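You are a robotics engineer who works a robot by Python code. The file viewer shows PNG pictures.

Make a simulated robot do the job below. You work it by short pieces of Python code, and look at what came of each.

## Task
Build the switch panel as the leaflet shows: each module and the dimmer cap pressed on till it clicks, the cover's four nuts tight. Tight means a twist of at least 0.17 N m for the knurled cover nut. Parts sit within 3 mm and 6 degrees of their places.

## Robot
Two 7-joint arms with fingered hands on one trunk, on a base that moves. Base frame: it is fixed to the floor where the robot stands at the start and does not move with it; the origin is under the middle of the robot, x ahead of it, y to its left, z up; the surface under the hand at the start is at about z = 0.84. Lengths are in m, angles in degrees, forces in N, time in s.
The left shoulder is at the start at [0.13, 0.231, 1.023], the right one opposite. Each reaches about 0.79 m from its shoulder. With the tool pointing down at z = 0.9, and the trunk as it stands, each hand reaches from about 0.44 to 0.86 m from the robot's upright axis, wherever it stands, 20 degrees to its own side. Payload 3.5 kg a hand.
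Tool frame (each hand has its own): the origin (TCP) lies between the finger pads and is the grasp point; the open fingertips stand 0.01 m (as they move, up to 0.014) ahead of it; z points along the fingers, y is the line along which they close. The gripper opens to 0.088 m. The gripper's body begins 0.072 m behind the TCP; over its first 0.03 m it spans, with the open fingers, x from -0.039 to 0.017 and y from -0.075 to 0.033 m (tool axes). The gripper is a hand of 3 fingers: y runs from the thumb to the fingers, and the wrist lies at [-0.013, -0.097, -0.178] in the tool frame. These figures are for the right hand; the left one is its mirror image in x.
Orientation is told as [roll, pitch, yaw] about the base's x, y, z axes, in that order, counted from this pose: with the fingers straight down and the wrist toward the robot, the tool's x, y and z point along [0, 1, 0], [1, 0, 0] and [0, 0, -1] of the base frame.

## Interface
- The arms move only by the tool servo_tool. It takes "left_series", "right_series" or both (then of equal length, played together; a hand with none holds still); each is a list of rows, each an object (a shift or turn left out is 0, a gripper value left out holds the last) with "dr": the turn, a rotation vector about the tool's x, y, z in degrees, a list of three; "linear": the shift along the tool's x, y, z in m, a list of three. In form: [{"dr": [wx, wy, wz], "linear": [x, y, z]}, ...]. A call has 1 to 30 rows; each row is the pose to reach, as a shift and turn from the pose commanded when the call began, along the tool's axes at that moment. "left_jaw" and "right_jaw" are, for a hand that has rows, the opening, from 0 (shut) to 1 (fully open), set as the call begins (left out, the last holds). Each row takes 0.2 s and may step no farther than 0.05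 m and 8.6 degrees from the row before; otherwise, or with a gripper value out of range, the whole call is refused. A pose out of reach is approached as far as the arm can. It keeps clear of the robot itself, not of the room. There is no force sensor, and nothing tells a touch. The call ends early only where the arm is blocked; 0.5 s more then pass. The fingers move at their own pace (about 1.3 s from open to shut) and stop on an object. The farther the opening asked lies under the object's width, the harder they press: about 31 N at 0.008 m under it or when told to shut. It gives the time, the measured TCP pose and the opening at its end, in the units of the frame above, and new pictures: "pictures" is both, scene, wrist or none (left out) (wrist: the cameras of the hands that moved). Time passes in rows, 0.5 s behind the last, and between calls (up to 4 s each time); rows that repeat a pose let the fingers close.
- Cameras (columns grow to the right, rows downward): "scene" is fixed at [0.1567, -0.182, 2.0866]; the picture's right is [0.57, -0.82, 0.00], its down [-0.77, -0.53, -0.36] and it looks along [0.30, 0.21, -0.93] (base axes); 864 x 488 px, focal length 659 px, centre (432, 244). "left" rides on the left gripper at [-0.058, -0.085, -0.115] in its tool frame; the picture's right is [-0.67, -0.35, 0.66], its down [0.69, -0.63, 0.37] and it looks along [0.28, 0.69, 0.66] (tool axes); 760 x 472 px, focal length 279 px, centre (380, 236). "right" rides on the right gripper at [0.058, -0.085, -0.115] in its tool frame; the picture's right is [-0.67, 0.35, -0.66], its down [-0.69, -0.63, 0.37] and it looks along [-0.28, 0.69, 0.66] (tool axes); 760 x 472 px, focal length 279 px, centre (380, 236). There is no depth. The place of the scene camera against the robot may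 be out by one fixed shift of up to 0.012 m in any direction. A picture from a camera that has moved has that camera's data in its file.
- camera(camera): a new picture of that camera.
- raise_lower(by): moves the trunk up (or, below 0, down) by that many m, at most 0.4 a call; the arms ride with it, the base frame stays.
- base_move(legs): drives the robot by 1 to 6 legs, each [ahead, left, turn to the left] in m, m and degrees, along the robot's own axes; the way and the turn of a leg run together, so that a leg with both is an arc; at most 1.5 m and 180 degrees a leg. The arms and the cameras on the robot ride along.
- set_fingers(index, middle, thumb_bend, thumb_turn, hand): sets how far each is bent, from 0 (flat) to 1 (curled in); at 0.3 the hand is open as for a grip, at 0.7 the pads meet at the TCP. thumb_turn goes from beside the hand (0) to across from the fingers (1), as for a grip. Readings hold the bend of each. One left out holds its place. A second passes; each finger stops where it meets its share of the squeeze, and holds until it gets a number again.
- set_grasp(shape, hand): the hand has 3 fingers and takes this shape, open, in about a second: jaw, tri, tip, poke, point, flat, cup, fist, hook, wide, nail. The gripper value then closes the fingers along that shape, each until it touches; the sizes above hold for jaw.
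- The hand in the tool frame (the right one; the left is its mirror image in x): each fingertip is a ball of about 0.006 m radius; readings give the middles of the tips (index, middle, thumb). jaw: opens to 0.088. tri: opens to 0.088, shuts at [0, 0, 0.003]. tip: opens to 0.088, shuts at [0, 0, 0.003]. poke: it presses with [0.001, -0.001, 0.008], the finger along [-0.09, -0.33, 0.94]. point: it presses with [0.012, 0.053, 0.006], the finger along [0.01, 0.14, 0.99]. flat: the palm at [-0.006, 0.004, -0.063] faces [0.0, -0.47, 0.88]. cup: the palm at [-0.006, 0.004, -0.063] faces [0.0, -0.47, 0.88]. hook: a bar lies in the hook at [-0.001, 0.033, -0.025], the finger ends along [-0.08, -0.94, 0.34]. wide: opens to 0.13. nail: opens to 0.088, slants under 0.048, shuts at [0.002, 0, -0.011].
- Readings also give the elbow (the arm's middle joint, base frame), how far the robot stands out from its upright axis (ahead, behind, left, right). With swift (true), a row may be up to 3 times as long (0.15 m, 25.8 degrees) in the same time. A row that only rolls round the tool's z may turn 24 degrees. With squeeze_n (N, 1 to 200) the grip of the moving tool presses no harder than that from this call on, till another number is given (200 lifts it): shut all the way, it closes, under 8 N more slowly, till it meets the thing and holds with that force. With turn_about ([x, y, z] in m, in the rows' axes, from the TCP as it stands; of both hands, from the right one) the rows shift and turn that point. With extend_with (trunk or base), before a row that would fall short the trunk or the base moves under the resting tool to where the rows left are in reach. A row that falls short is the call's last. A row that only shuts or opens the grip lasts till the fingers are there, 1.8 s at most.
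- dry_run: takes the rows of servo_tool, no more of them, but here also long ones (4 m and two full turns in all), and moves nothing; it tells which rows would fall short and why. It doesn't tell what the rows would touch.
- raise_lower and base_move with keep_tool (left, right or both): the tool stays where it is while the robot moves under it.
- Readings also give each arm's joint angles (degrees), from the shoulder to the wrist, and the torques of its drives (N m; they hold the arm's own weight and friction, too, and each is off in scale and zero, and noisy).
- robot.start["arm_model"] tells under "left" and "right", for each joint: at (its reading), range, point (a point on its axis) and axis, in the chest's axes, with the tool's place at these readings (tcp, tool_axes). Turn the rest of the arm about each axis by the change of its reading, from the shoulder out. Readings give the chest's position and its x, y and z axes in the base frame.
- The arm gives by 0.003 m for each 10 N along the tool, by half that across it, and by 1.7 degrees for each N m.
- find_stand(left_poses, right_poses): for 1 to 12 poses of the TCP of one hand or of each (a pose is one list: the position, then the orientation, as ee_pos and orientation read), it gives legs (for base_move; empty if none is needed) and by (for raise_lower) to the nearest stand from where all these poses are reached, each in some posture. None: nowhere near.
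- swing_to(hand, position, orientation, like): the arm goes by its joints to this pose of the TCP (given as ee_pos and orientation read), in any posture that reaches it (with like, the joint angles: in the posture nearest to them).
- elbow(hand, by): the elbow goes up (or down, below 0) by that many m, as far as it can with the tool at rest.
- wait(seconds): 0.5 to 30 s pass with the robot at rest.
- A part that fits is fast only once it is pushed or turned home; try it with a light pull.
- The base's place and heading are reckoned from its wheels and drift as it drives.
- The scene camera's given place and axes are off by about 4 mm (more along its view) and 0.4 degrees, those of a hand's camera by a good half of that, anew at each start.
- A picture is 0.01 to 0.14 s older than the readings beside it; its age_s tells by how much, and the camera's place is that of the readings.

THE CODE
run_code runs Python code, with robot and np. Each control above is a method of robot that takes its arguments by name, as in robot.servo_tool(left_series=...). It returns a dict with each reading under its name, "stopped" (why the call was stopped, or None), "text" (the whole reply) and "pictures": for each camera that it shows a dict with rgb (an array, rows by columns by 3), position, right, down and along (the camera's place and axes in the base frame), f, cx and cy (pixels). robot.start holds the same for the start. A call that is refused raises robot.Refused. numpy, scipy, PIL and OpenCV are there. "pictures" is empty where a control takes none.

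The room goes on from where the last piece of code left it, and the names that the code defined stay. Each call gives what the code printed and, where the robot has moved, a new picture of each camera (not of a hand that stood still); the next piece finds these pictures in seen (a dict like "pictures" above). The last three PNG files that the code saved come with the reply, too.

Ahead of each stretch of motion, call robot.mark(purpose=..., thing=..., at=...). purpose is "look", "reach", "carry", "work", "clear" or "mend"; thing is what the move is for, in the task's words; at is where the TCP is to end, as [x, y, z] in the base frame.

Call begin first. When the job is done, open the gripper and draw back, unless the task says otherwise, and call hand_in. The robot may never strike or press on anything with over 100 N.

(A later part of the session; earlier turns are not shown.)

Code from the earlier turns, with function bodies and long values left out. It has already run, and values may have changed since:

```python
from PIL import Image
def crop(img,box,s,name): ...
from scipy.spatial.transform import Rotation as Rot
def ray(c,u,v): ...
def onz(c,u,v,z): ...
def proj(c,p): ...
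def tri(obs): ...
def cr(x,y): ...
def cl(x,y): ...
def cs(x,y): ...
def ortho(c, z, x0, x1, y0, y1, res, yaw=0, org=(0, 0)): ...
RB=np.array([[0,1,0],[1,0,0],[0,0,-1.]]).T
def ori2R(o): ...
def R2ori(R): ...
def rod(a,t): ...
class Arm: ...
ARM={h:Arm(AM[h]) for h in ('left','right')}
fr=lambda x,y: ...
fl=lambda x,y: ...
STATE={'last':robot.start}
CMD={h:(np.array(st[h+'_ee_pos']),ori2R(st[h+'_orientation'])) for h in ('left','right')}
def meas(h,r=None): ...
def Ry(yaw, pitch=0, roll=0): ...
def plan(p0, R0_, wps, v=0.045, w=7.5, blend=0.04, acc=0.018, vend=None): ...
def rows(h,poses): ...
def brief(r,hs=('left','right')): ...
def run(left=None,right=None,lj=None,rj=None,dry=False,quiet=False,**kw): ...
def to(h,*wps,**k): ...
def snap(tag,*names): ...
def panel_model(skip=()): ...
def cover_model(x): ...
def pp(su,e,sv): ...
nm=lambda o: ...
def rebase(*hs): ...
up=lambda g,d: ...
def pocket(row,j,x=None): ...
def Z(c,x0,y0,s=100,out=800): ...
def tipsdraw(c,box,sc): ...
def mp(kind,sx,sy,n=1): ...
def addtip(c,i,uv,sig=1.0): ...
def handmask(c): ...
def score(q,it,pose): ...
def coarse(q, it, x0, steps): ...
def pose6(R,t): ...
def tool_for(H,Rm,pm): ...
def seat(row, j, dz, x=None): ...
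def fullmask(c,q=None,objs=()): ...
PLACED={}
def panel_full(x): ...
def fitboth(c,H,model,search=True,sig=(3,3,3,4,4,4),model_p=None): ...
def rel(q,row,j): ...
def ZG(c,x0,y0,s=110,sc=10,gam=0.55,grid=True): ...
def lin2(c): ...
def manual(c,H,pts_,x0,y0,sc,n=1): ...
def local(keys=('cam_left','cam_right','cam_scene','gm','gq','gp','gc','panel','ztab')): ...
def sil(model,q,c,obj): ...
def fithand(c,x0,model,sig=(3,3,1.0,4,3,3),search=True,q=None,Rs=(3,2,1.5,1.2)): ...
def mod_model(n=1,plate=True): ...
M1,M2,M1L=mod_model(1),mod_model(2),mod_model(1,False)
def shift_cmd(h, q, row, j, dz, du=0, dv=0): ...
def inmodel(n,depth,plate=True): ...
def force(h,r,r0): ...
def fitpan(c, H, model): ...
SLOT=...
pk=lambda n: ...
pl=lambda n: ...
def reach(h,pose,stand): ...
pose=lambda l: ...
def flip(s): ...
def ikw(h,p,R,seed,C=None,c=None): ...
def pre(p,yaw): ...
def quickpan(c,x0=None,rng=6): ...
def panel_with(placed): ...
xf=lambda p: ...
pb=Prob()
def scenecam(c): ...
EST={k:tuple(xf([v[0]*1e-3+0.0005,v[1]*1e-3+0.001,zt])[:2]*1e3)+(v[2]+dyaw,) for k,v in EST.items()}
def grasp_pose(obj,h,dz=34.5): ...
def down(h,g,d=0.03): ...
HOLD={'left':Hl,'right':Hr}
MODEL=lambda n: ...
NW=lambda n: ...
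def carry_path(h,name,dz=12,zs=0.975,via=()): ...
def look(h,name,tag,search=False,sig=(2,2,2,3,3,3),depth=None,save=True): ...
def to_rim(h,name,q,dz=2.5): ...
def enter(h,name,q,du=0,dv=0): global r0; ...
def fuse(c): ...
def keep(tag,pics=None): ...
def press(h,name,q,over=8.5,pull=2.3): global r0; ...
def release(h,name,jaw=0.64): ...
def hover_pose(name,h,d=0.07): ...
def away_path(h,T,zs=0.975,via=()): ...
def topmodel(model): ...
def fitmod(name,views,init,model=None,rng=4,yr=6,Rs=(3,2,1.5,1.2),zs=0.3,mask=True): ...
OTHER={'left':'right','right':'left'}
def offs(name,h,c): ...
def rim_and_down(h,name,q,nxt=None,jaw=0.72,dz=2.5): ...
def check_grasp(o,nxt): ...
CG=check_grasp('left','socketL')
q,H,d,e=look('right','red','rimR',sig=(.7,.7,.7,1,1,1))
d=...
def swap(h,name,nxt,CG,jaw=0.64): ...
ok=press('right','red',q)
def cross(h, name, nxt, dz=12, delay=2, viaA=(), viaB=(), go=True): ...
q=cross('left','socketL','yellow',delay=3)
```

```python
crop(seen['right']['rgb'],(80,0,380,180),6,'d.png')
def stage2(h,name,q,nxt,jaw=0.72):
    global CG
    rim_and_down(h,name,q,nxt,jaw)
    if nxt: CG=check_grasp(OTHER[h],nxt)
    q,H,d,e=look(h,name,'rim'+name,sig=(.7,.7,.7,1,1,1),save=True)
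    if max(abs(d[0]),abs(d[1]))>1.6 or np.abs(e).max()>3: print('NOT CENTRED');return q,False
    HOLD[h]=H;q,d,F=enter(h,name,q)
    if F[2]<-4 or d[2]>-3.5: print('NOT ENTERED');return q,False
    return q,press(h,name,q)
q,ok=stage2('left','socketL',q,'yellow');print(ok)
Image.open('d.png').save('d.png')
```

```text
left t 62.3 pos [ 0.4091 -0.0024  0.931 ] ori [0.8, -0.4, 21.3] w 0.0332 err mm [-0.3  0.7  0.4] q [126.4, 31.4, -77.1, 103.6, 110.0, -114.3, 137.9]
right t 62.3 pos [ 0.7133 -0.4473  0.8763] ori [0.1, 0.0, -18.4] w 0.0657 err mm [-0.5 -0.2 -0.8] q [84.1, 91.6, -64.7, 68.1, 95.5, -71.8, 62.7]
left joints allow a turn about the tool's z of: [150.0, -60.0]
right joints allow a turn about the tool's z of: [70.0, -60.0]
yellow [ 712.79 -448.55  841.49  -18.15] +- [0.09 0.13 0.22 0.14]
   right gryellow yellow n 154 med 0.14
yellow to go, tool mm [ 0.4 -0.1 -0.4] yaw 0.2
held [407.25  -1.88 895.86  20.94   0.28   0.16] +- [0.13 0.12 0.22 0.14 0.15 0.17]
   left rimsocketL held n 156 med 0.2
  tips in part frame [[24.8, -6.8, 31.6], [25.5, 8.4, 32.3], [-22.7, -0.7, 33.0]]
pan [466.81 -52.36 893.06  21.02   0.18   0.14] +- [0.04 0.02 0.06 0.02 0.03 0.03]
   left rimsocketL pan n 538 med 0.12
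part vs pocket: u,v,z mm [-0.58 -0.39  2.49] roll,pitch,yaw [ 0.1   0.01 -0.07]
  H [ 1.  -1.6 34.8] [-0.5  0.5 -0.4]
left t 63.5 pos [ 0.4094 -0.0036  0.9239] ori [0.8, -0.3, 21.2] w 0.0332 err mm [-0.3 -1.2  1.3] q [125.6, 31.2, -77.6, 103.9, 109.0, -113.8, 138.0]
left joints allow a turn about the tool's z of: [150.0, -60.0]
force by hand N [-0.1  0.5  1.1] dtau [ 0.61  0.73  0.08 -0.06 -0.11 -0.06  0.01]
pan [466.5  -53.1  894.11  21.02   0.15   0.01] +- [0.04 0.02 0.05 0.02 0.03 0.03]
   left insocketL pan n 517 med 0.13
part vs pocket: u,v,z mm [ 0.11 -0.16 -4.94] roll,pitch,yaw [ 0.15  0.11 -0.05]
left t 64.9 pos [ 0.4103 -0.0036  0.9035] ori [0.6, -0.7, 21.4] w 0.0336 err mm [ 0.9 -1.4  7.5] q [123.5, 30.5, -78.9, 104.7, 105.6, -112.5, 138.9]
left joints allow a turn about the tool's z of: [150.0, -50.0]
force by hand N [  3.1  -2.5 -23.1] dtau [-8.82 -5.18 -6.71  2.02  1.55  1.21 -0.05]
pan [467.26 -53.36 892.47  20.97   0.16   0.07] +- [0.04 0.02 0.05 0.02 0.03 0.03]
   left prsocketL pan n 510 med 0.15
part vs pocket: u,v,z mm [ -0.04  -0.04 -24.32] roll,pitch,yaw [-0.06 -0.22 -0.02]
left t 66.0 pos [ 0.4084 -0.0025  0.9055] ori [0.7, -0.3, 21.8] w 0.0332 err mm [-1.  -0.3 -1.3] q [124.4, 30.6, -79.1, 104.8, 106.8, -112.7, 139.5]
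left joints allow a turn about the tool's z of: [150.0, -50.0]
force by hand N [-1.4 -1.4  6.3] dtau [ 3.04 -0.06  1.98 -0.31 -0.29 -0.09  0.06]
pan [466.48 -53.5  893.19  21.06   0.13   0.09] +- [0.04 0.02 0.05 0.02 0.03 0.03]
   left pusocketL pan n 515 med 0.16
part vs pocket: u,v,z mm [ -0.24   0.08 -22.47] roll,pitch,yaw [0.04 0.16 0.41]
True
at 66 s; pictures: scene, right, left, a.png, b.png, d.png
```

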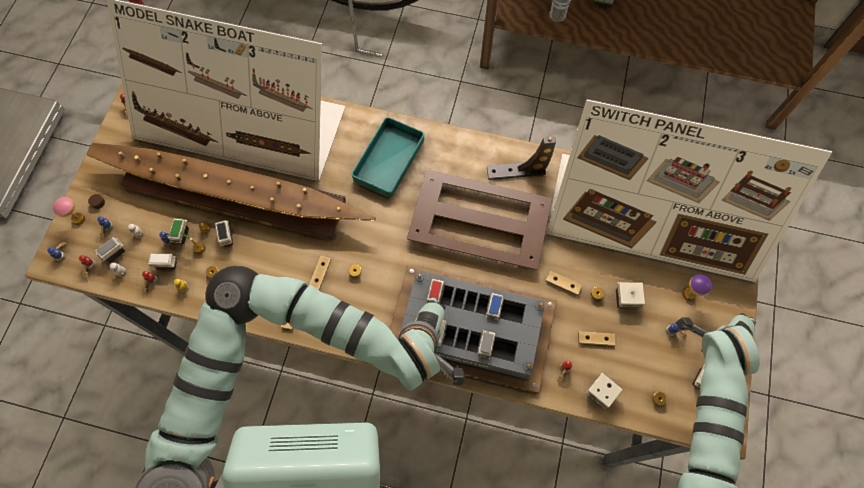

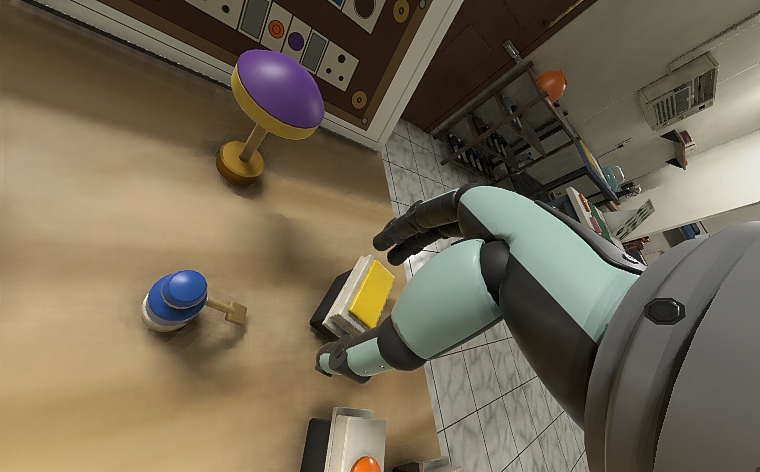

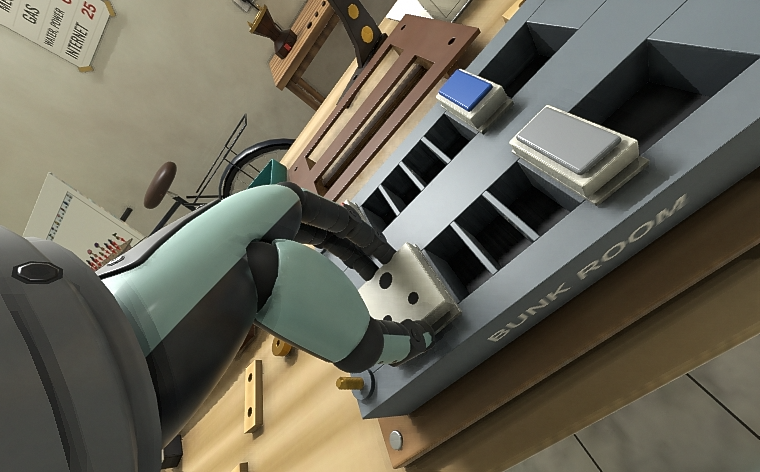

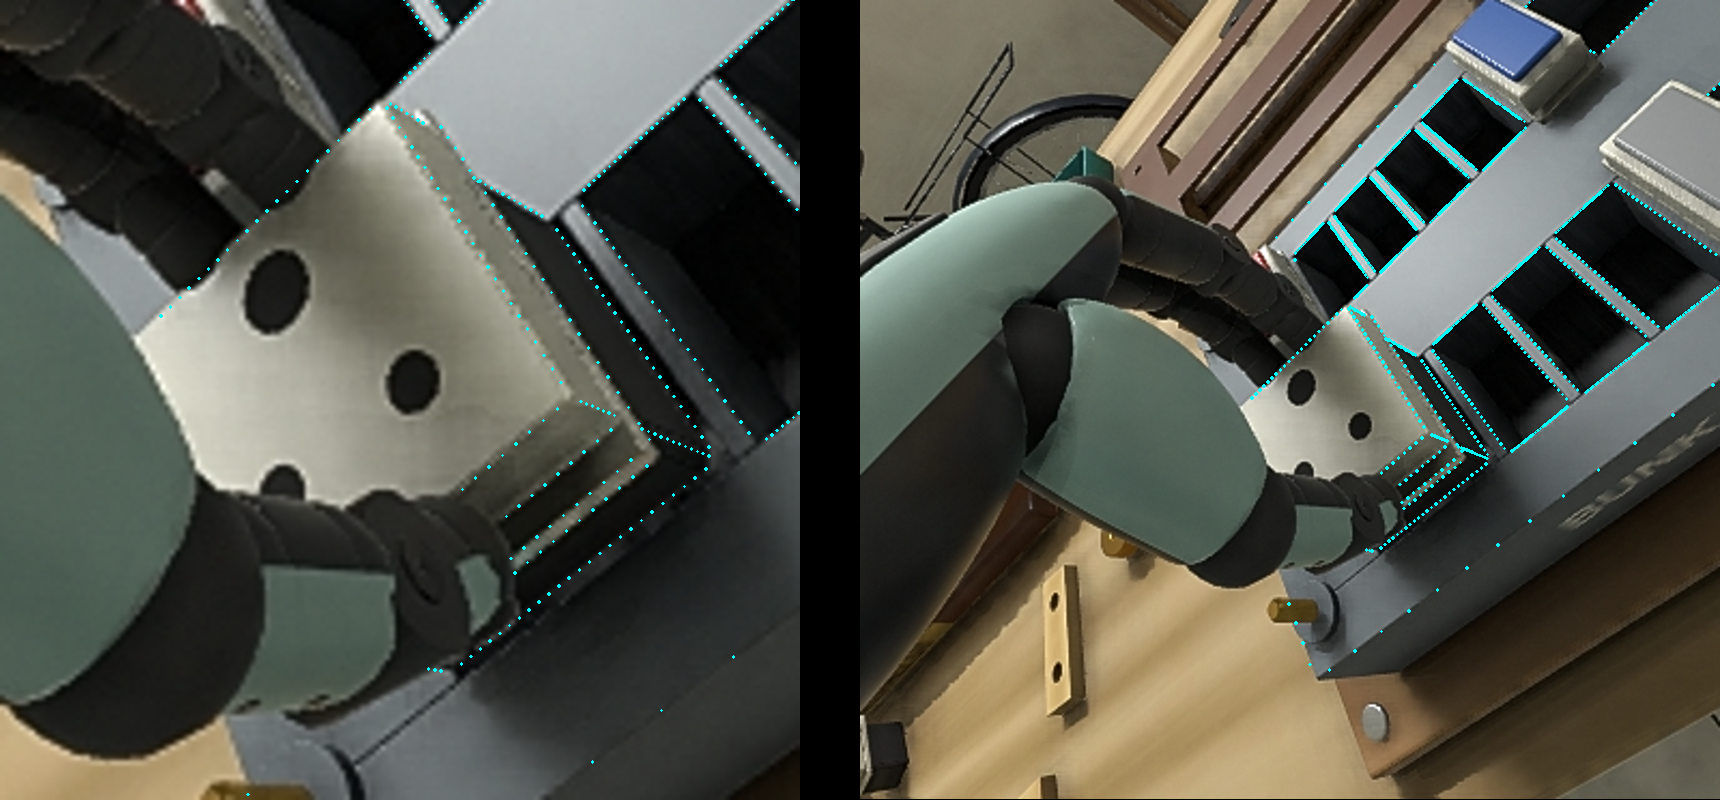

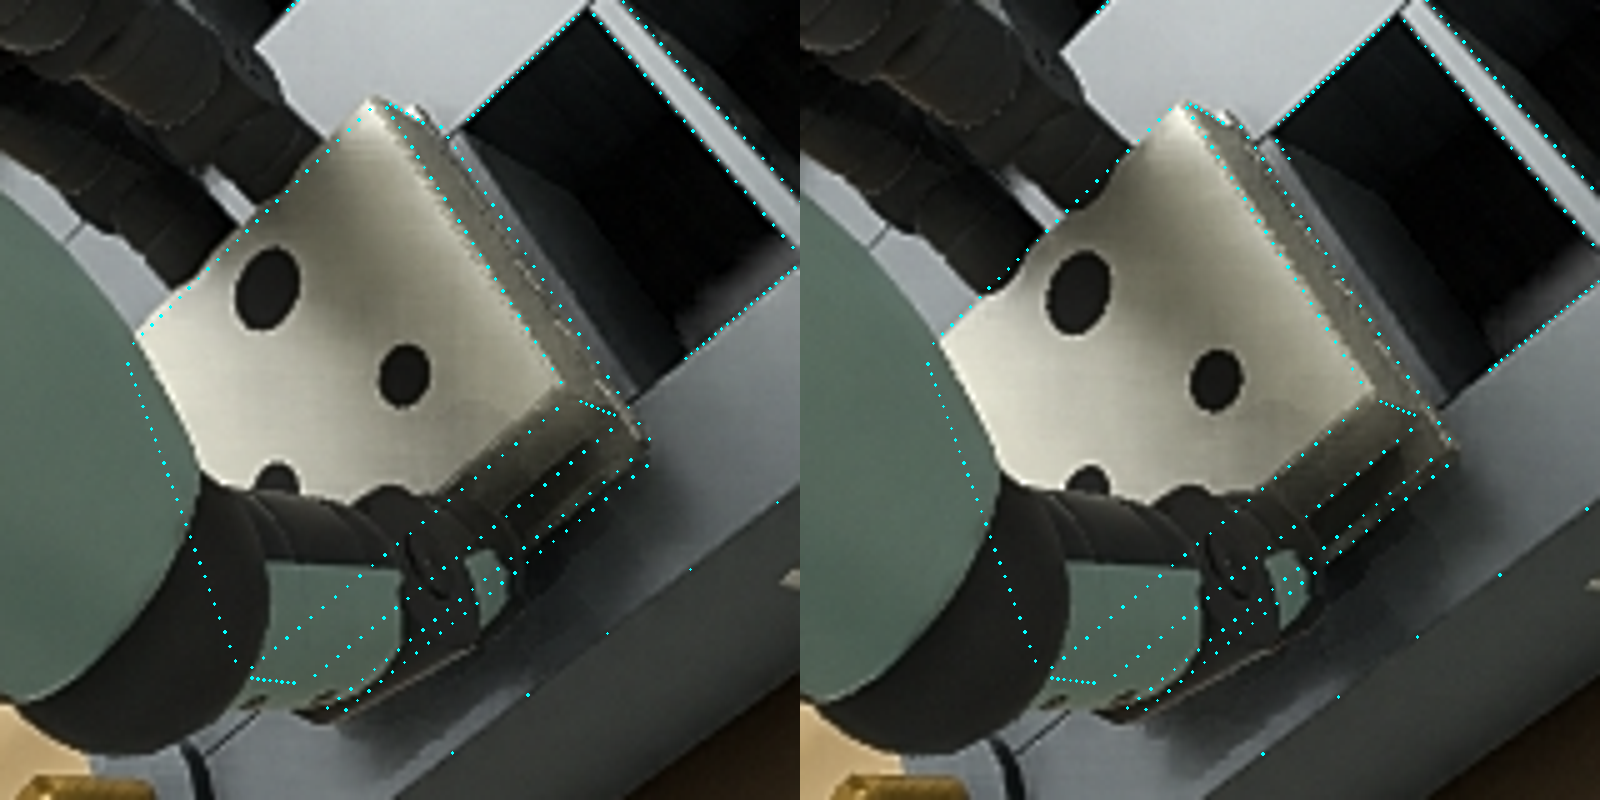

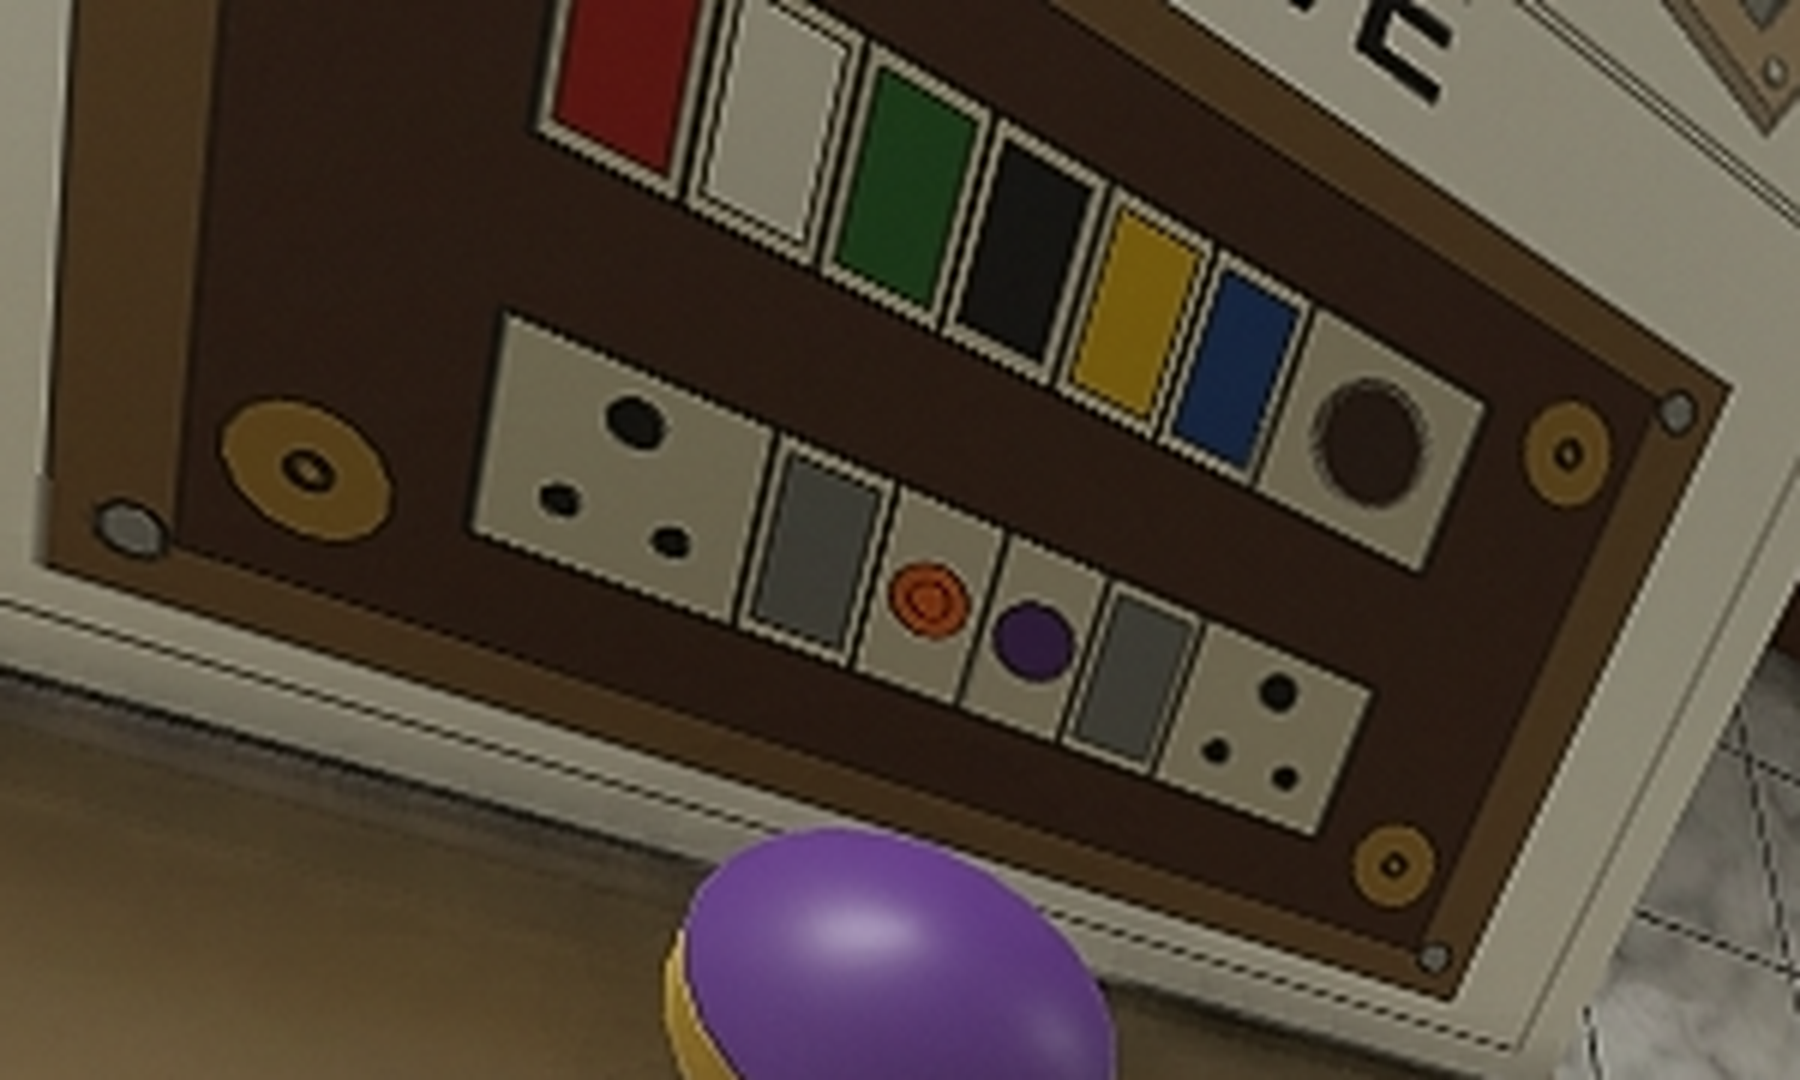

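```python
swap('left','socketL','yellow',CG)
def look(h,name,tag,search=False,sig=(2,2,2,3,3,3),depth=None,save=True):
    V=snap(tag,h);c=V[h];m=MODEL(name) if depth is None else inmodel(NW(name),depth,MODEL(name) is M1)
    q,H=fitboth(c,HOLD[h],m,search=search,sig=sig);d,e=rel(q,*SLOT[name]);print('  H',np.round(H[1]*1e3,1),np.round(Rot.from_matrix(RB@H[0]).as_euler('xyz',degrees=True),1))
    if save: q.around(c,'held',170,760).save('a.png')
    return q,H,d,e
S=snap('sc1','scene')['scene'];S.update({k:v for k,v in scenecam(S).items() if k in('position','right','down','along')})
for n in ('white','green','black','gray2'):
    e0=EST[n];qs=fitmod(n,[S],(e0[0]+4,e0[1],e0[2]),topmodel(M1L),rng=4,yr=3,Rs=(1.5,1.2),zs=0.05);print(np.round(e0,1))
    EST[n]=tuple(pb.x[n][[0,1,3]])
q=cross('right','yellow','white',dz=16,delay=2)
```

```text
left t 68.4 pos [ 0.4102 -0.0034  0.9069] ori [0.7, -0.4, 21.9] w 0.0578 err mm [ 0.8 -1.2  0.1] q [124.5, 30.6, -79.1, 104.6, 106.9, -112.8, 139.5]
right t 68.4 pos [ 0.7128 -0.4471  0.8775] ori [0.2, 0.1, -18.4] w 0.0324 err mm [-1.  -0.   0.4] q [84.1, 91.5, -64.6, 67.8, 95.5, -71.8, 62.6]
left joints allow a turn about the tool's z of: [150.0, -50.0]
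right joints allow a turn about the tool's z of: [70.0, -60.0]
[[0.0038, 0.0203, 0.005], [-0.0092, 0.0206, 0.0039], [-0.0007, -0.0282, 0.0034]]
held [ 708.01 -445.82  842.09  -19.69    1.71    0.22] +- [0.14 0.15 0.25 0.15 0.16 0.21]
   right clyellow held n 128 med 0.23
  tips in part frame [[25.5, 5.5, 29.4], [26.1, -7.4, 30.8], [-22.9, -0.0, 31.0]]
  H [-0.4 -5.4 34.4]
white [223.35 512.48 842.63 -55.93] +- [0.31 0.34 0.05 1.4 ]
   scene sc1 white n 20 med 0.14
[224.4 512.2 -54.7]
green [292.16 526.54 842.63  28.7 ] +- [0.51 0.41 0.05 1.9 ]
   scene sc1 green n 11 med 0.14
[290.3 531.6  29.3]
black [339.27 452.14 842.63  50.54] +- [0.44 0.49 0.05 1.75]
   scene sc1 black n 12 med 0.21
[337.8 453.9  46.3]
gray2 [181.93 612.78 842.63 -10.3 ] +- [0.53 0.35 0.05 1.8 ]
   scene sc1 gray2 n 20 med 0.44
[181.8 611.9  -9.7]
19 rows; left hand would fall short: row 15, 16, 17, 18, 19 (row 15: joint 5 at its end (1 is at the shoulder); short by 0.024 m and 4.0 degrees; another posture of the arm reaches the last pose; with extend_with the robot looks for a place from which the rows are in reach)
left fingertips at the last pose, as now bent (base frame): [[0.239, 0.481, 0.941], [0.251, 0.489, 0.942], [0.204, 0.541, 0.942]]
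right fingertips at the last pose, as now bent (base frame): [[0.527, -0.037, 0.938], [0.532, -0.048, 0.94], [0.483, -0.059, 0.939]]
at 68 s; pictures: scene, right, left, c.png
```

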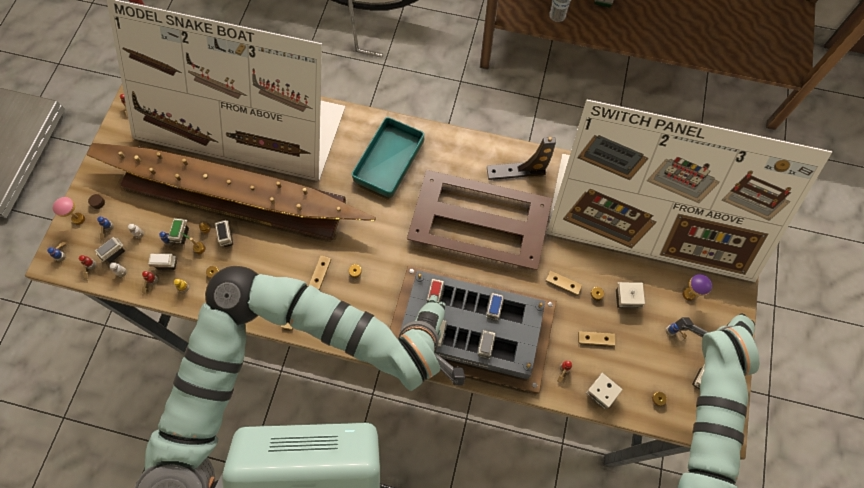

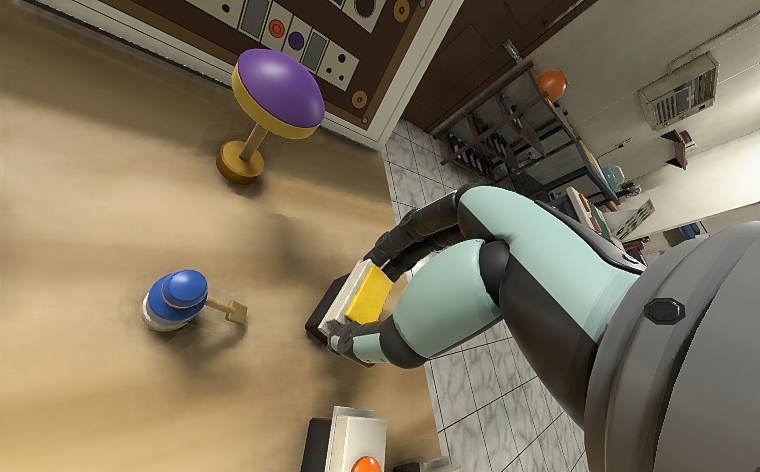

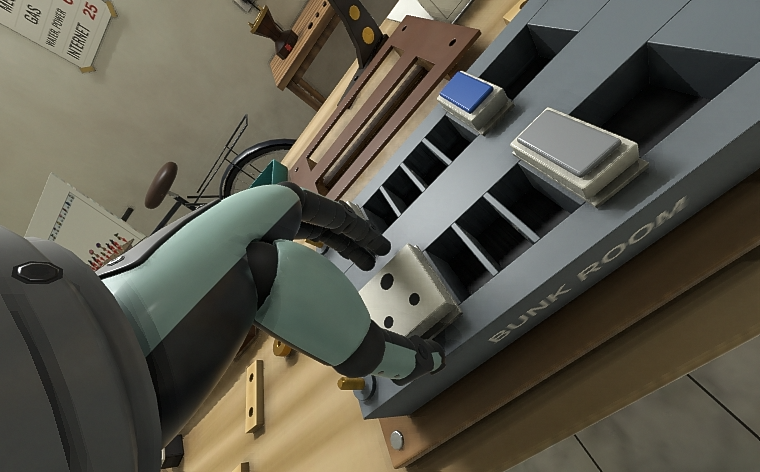

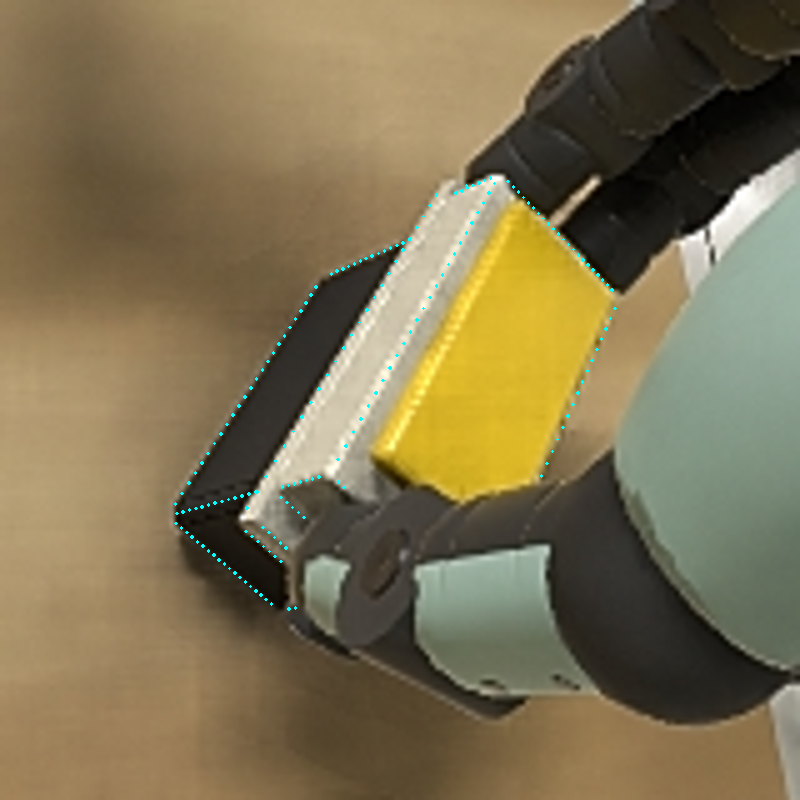

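```python
def gpose(name,h,lean=0,dz=34.5,flipy=0):
    x=EST[name];R=Ry(x[2]+flipy,0,lean);c=np.array([x[0],x[1],pb.x['ztab'][0]+dz-3.2])*1e-3
    return c-R[:,2]*0.0032+R[:,0]*(0.0015 if h=='right' else -0.0015)+R[:,1]*0.001,R
def test(h,g,d=0.07):
    tr_=away_path(h,up(g,d));tr_=tr_[::2]+[up(g,d),up(g,d/2),g]
    t_=robot.dry_run(**{h+'_series':rows(h,tr_)})['text'].split('\n')[0];return str(len(tr_))+' '+t_[:170]
for n in ('green','black','gray2'): print(n,test('left',gpose(n,'left')))
for lean in (0,-8,8,15): print('white',lean,test('left',gpose('white','left',lean)))
print('white flipped',test('left',gpose('white','left',0,flipy=180)))
r=STATE['last'];Cn=np.array(r['chest axes']).T;cn=np.array(r['chest position'])
for s in ([52,104,-30,119,126,-58,2],[30,120,-10,100,150,-50,-40],[80,90,-80,100,150,-30,-40],[20,90,0,100,120,-70,-20]):
    for d in (0,0.07):
        g=up(gpose('white','left'),d);qq,e=ikw('left',g[0],g[1],np.array(s,float));print(d,np.round(qq),round(e,4),cn+Cn@ARM['left'].fk(qq)[2][3])
```

```text
green 12 every row is in reach
black 11 every row is in reach
gray2 13 every row is in reach
white 0 12 left hand would fall short: row 8, 9, 10 (row 8: joint 5 at its end (1 is at the shoulder); short by 0.024 m and 4.0 degrees; another posture of the arm reaches the last 
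white -8 12 left hand would fall short: row 8, 9, 10, 11 (row 8: joint 5 at its end (1 is at the shoulder); short by 0.06 m and 9.0 degrees; another posture of the arm reaches the la
white 8 12 every row is in reach
white 15 12 every row is in reach
white flipped 13 every row is in reach
0 [  46.   92.  -17.   74.  162. -110.  -42.] 0.0001 [-0.0689  0.4581  1.0156]
0.07 [  51.   89.   -6.   72.  162. -124.  -25.] 0.0152 [-0.055   0.4587  1.0127]
0 [  46.   92.  -17.   74.  162. -110.  -42.] 0.0001 [-0.069   0.4581  1.0156]
0.07 [  51.   87.   -4.   71.  162. -128.  -23.] 0.0168 [-0.0503  0.459   1.0061]
0 [  46.   92.  -17.   74.  162. -110.  -42.] 0.0 [-0.0689  0.4581  1.0155]
0.07 [  52.   83.    1.   70.  162. -134.  -17.] 0.0203 [-0.0416  0.4588  0.9935]
0 [  44.   89.  -12.   74.  160. -113.  -38.] 0.0 [-0.0669  0.4586  1.0032]
0.07 [  52.   76.   11.   71.  162. -148.   -4.] 0.0162 [-0.0237  0.4558  0.9668]
at 68 s; pictures: scene
```

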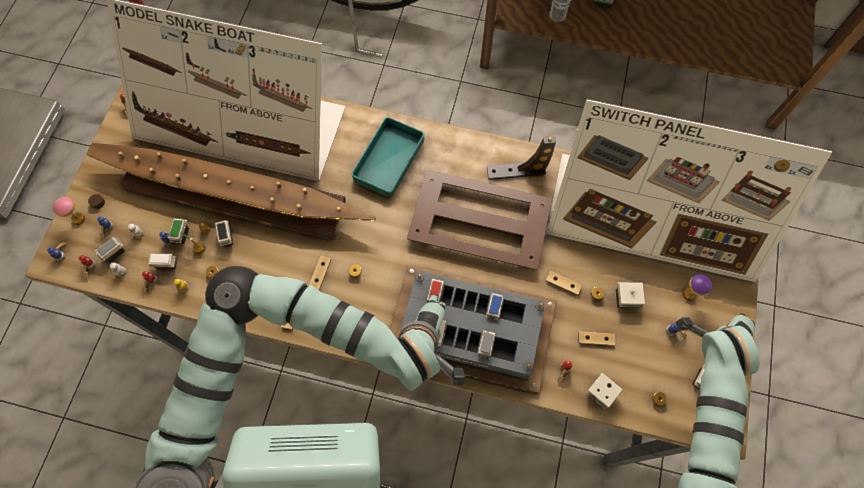

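```python
LEAN={'white':4}
def grasp_pose(obj,h,dz=34.5):
    x=pb.x[obj];R=Ry(x[3],0,LEAN.get(obj,0));c=np.array([x[0],x[1],pb.x['ztab'][0]+dz-3.2])*1e-3
    return c-R[:,2]*0.0032+R[:,0]*(0.0015 if h=='right' else -0.0015)+R[:,1]*0.001,R
def hover_pose(name,h,d=0.07):
    pb.x[name]=np.array([EST[name][0],EST[name][1],pb.x['ztab'][0],EST[name][2]]);g=up(grasp_pose(name,h),d)
    return (g[0],Ry(EST[name][2],0,9)) if name=='white' else g
g=gpose('white','left',4);hv=hover_pose('white','left')
print(robot.dry_run(left_series=rows('left',away_path('left',hv)[::2]+[hv,(g[0]+[0,0,0.03],Ry(-56,0,6)),g]))['text'].split('\n')[0][:200])
q=cross('right','yellow','white',dz=16,delay=2)
```

```text
every row is in reach
19 rows; every row is in reach
left fingertips at the last pose, as now bent (base frame): [[0.239, 0.481, 0.941], [0.251, 0.489, 0.944], [0.204, 0.541, 0.942]]
right fingertips at the last pose, as now bent (base frame): [[0.527, -0.037, 0.938], [0.532, -0.048, 0.94], [0.483, -0.059, 0.939]]
left t 73.5 pos [0.2237 0.5107 0.9452] ori [8.7, -0.1, -56.1] w 0.0581 err mm [ 1.2  0.  -1.8] q [37.7, 97.0, 0.4, 78.8, 162.7, -109.8, -39.1]
right t 73.5 pos [ 0.5098 -0.0478  0.9417] ori [-1.8, 0.1, 22.4] w 0.0312 err mm [-0.2 -0.6 -2.3] q [108.3, 69.2, -64.8, 113.7, 103.2, -102.6, 99.5]
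left joints allow a turn about the tool's z of: [0.0, -190.0]
right joints allow a turn about the tool's z of: [90.0, -110.0]
held [504.97 -51.73 907.76  21.51  -0.32   0.74] +- [0.25 0.08 0.26 0.17 0.16 0.23]
   right hovyellow held n 125 med 0.24
  tips in part frame [[25.6, 5.3, 29.1], [26.1, -7.7, 30.6], [-22.5, 0.3, 32.1]]
pan [465.96 -52.75 892.82  21.13   0.05   0.1 ] +- [0.02 0.02 0.06 0.02 0.04 0.08]
   right hovyellow pan n 497 med 0.14
part vs pocket: u,v,z mm [-0.19 -1.62 15.02] roll,pitch,yaw [-0.37  0.65  0.38]
  H [-0.3 -5.6 34.1] [ 1.5  0.5 -0.9]
white [220.8  513.32 843.01 -55.95] +- [0.14 0.05 0.23 0.2 ]
   left hvwhite white n 126 med 0.23
at 74 s; pictures: scene, right, left, a.png, c.png
```

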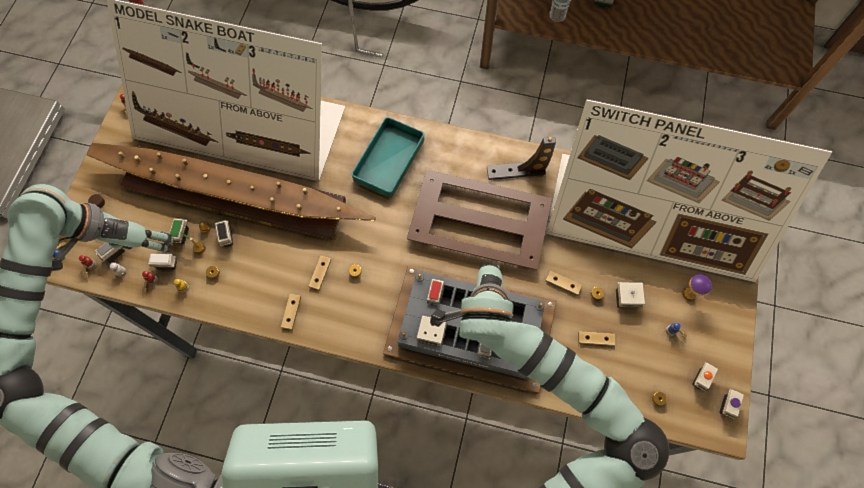

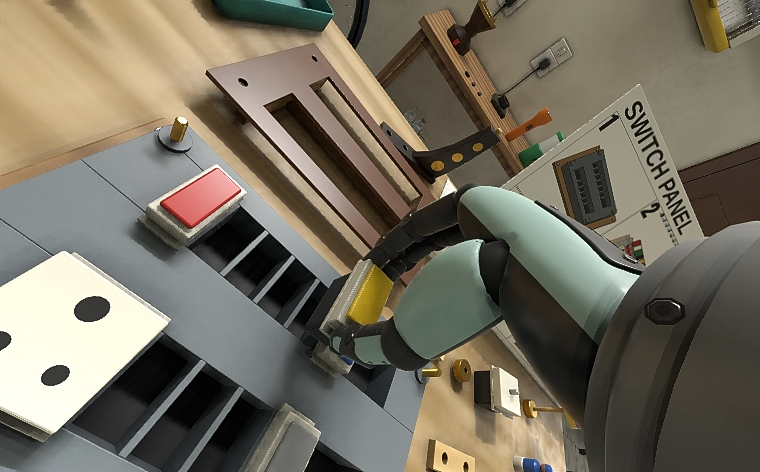

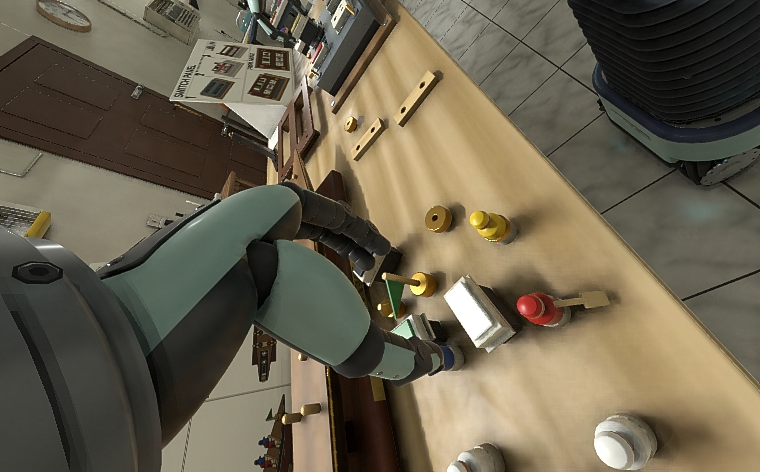

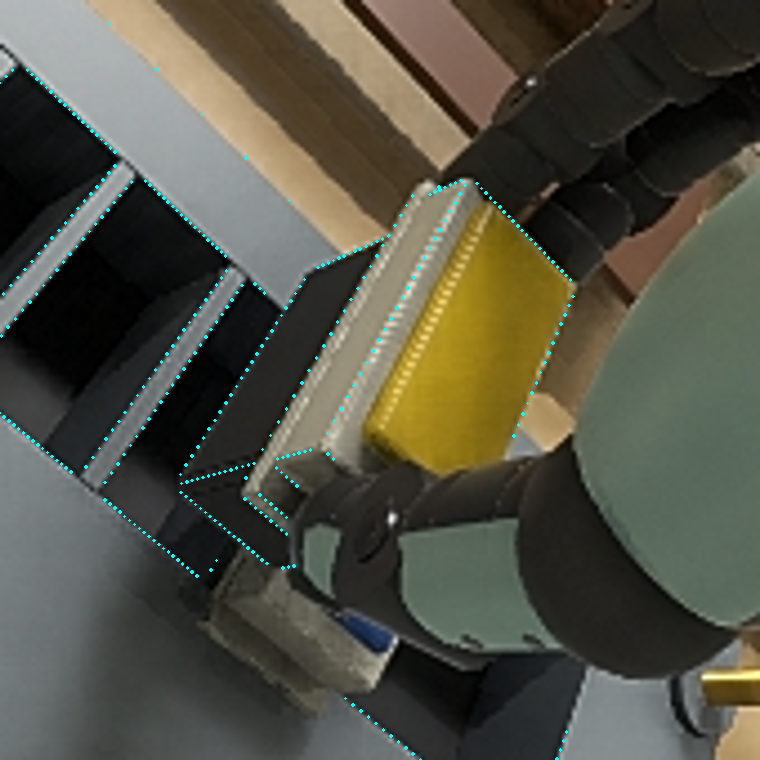

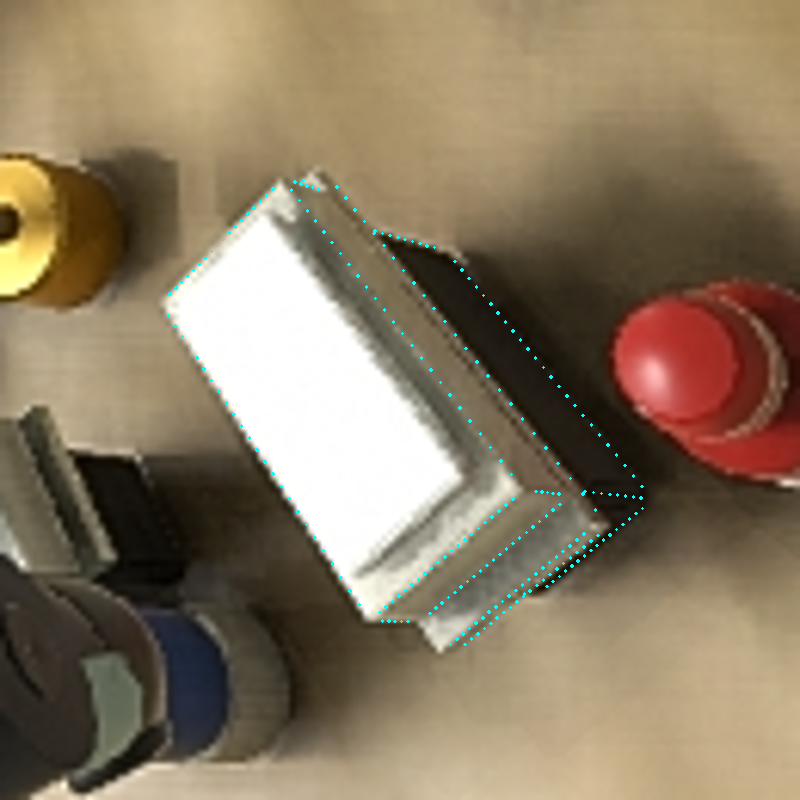

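```python
LEAN['white']=6
rebase('left');print(robot.dry_run(left_series=rows('left',down('left',grasp_pose('white','left'))))['text'].split('\n')[0][:200])
def check_grasp(o,nxt):
    c=snap('gr'+nxt,o)[o];qs=fitmod(nxt,[c],pb.x[nxt][[0,1,3]],MODEL(nxt),rng=3,yr=3,zs=0.7);qs.around(c,nxt,200,640).save('c.png');return offs(nxt,o,c)
q,ok=stage2('right','yellow',q,'white');print(ok)
Image.open('b.png').resize((1100,550)).save('b.png')
```

```text
every row is in reach
left t 75.0 pos [0.2207 0.5121 0.8766] ori [6.6, -0.3, -56.2] w 0.0652 err mm [ 0.9  0.6 -0.4] q [29.4, 91.2, 2.9, 81.0, 156.4, -104.7, -43.9]
right t 75.0 pos [ 0.509  -0.0464  0.9295] ori [-1.1, -0.6, 22.5] w 0.0311 err mm [-0.3 -0.4 -2.1] q [106.4, 69.3, -64.8, 115.3, 100.3, -100.8, 100.3]
left joints allow a turn about the tool's z of: [20.0, -190.0]
right joints allow a turn about the tool's z of: [90.0, -120.0]
white [221.11 513.81 843.22 -55.56] +- [0.14 0.05 0.16 0.17]
   left grwhite white n 151 med 0.24
white to go, tool mm [-0.7 -0.6 -0.5] yaw 0.5
held [503.68 -50.2  896.28  21.39   0.36   0.71] +- [0.29 0.08 0.27 0.18 0.17 0.27]
   right rimyellow held n 124 med 0.27
  tips in part frame [[25.7, 5.1, 29.2], [26.2, -7.8, 30.7], [-22.4, 0.0, 31.6]]
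pan [465.93 -53.16 893.37  21.06   0.11   0.12] +- [0.02 0.02 0.06 0.02 0.04 0.08]
   right rimyellow pan n 446 med 0.2
part vs pocket: u,v,z mm [-0.64  0.67  3.01] roll,pitch,yaw [0.25 0.59 0.33]
  H [-0.1 -6.  33.8] [ 1.5  1.2 -0.9]
right t 76.2 pos [ 0.5093 -0.0474  0.921 ] ori [-1.7, -1.1, 22.0] w 0.0311 err mm [-0.5 -1.  -2.1] q [105.6, 69.1, -65.4, 116.0, 98.4, -100.7, 101.5]
right joints allow a turn about the tool's z of: [90.0, -120.0]
force by hand N [ 0.8  0.4 -0.2] dtau [ 0.24 -0.08 -0.17 -0.08 -0.17 -0.07 -0.02]
pan [465.93 -52.78 892.74  21.03  -0.     0.02] +- [0.02 0.02 0.05 0.02 0.04 0.07]
   right inyellow pan n 422 med 0.21
part vs pocket: u,v,z mm [-0.2  -0.04 -5.54] roll,pitch,yaw [-0.19  0.01 -0.17]
right t 77.6 pos [ 0.5086 -0.0461  0.9041] ori [-1.7, -1.4, 21.9] w 0.0317 err mm [-1.4  0.3  7. ] q [103.0, 68.7, -65.9, 116.8, 94.7, -98.8, 101.8]
right joints allow a turn about the tool's z of: [90.0, -120.0]
force by hand N [ -1.2  -0.8 -15.5] dtau [-8.36 -1.58 -5.01  1.61  1.56  0.23 -0.12]
pan [465.12 -52.14 894.09  21.15   0.14   0.1 ] +- [0.02 0.02 0.05 0.02 0.03 0.06]
   right pryellow pan n 398 med 0.24
part vs pocket: u,v,z mm [  0.16  -0.09 -23.64] roll,pitch,yaw [-0.17 -0.3  -0.2 ]
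right t 78.5 pos [ 0.5096 -0.0464  0.905 ] ori [-1.8, -0.8, 21.8] w 0.0318 err mm [-0.4 -0.  -2.9] q [103.6, 68.9, -65.9, 116.9, 95.8, -99.4, 102.0]
right joints allow a turn about the tool's z of: [90.0, -120.0]
force by hand N [-0.7 -2.   2.4] dtau [ 0.95  0.71  0.44  0.2  -0.2  -0.38 -0.06]
pan [466.28 -51.98 893.16  21.08   0.16   0.08] +- [0.02 0.02 0.05 0.02 0.04 0.06]
   right puyellow pan n 402 med 0.24
part vs pocket: u,v,z mm [  0.08  -0.26 -22.54] roll,pitch,yaw [-0.26  0.17 -0.2 ]
False
at 79 s; pictures: scene, right, left, c.png, a.png, b.png
```

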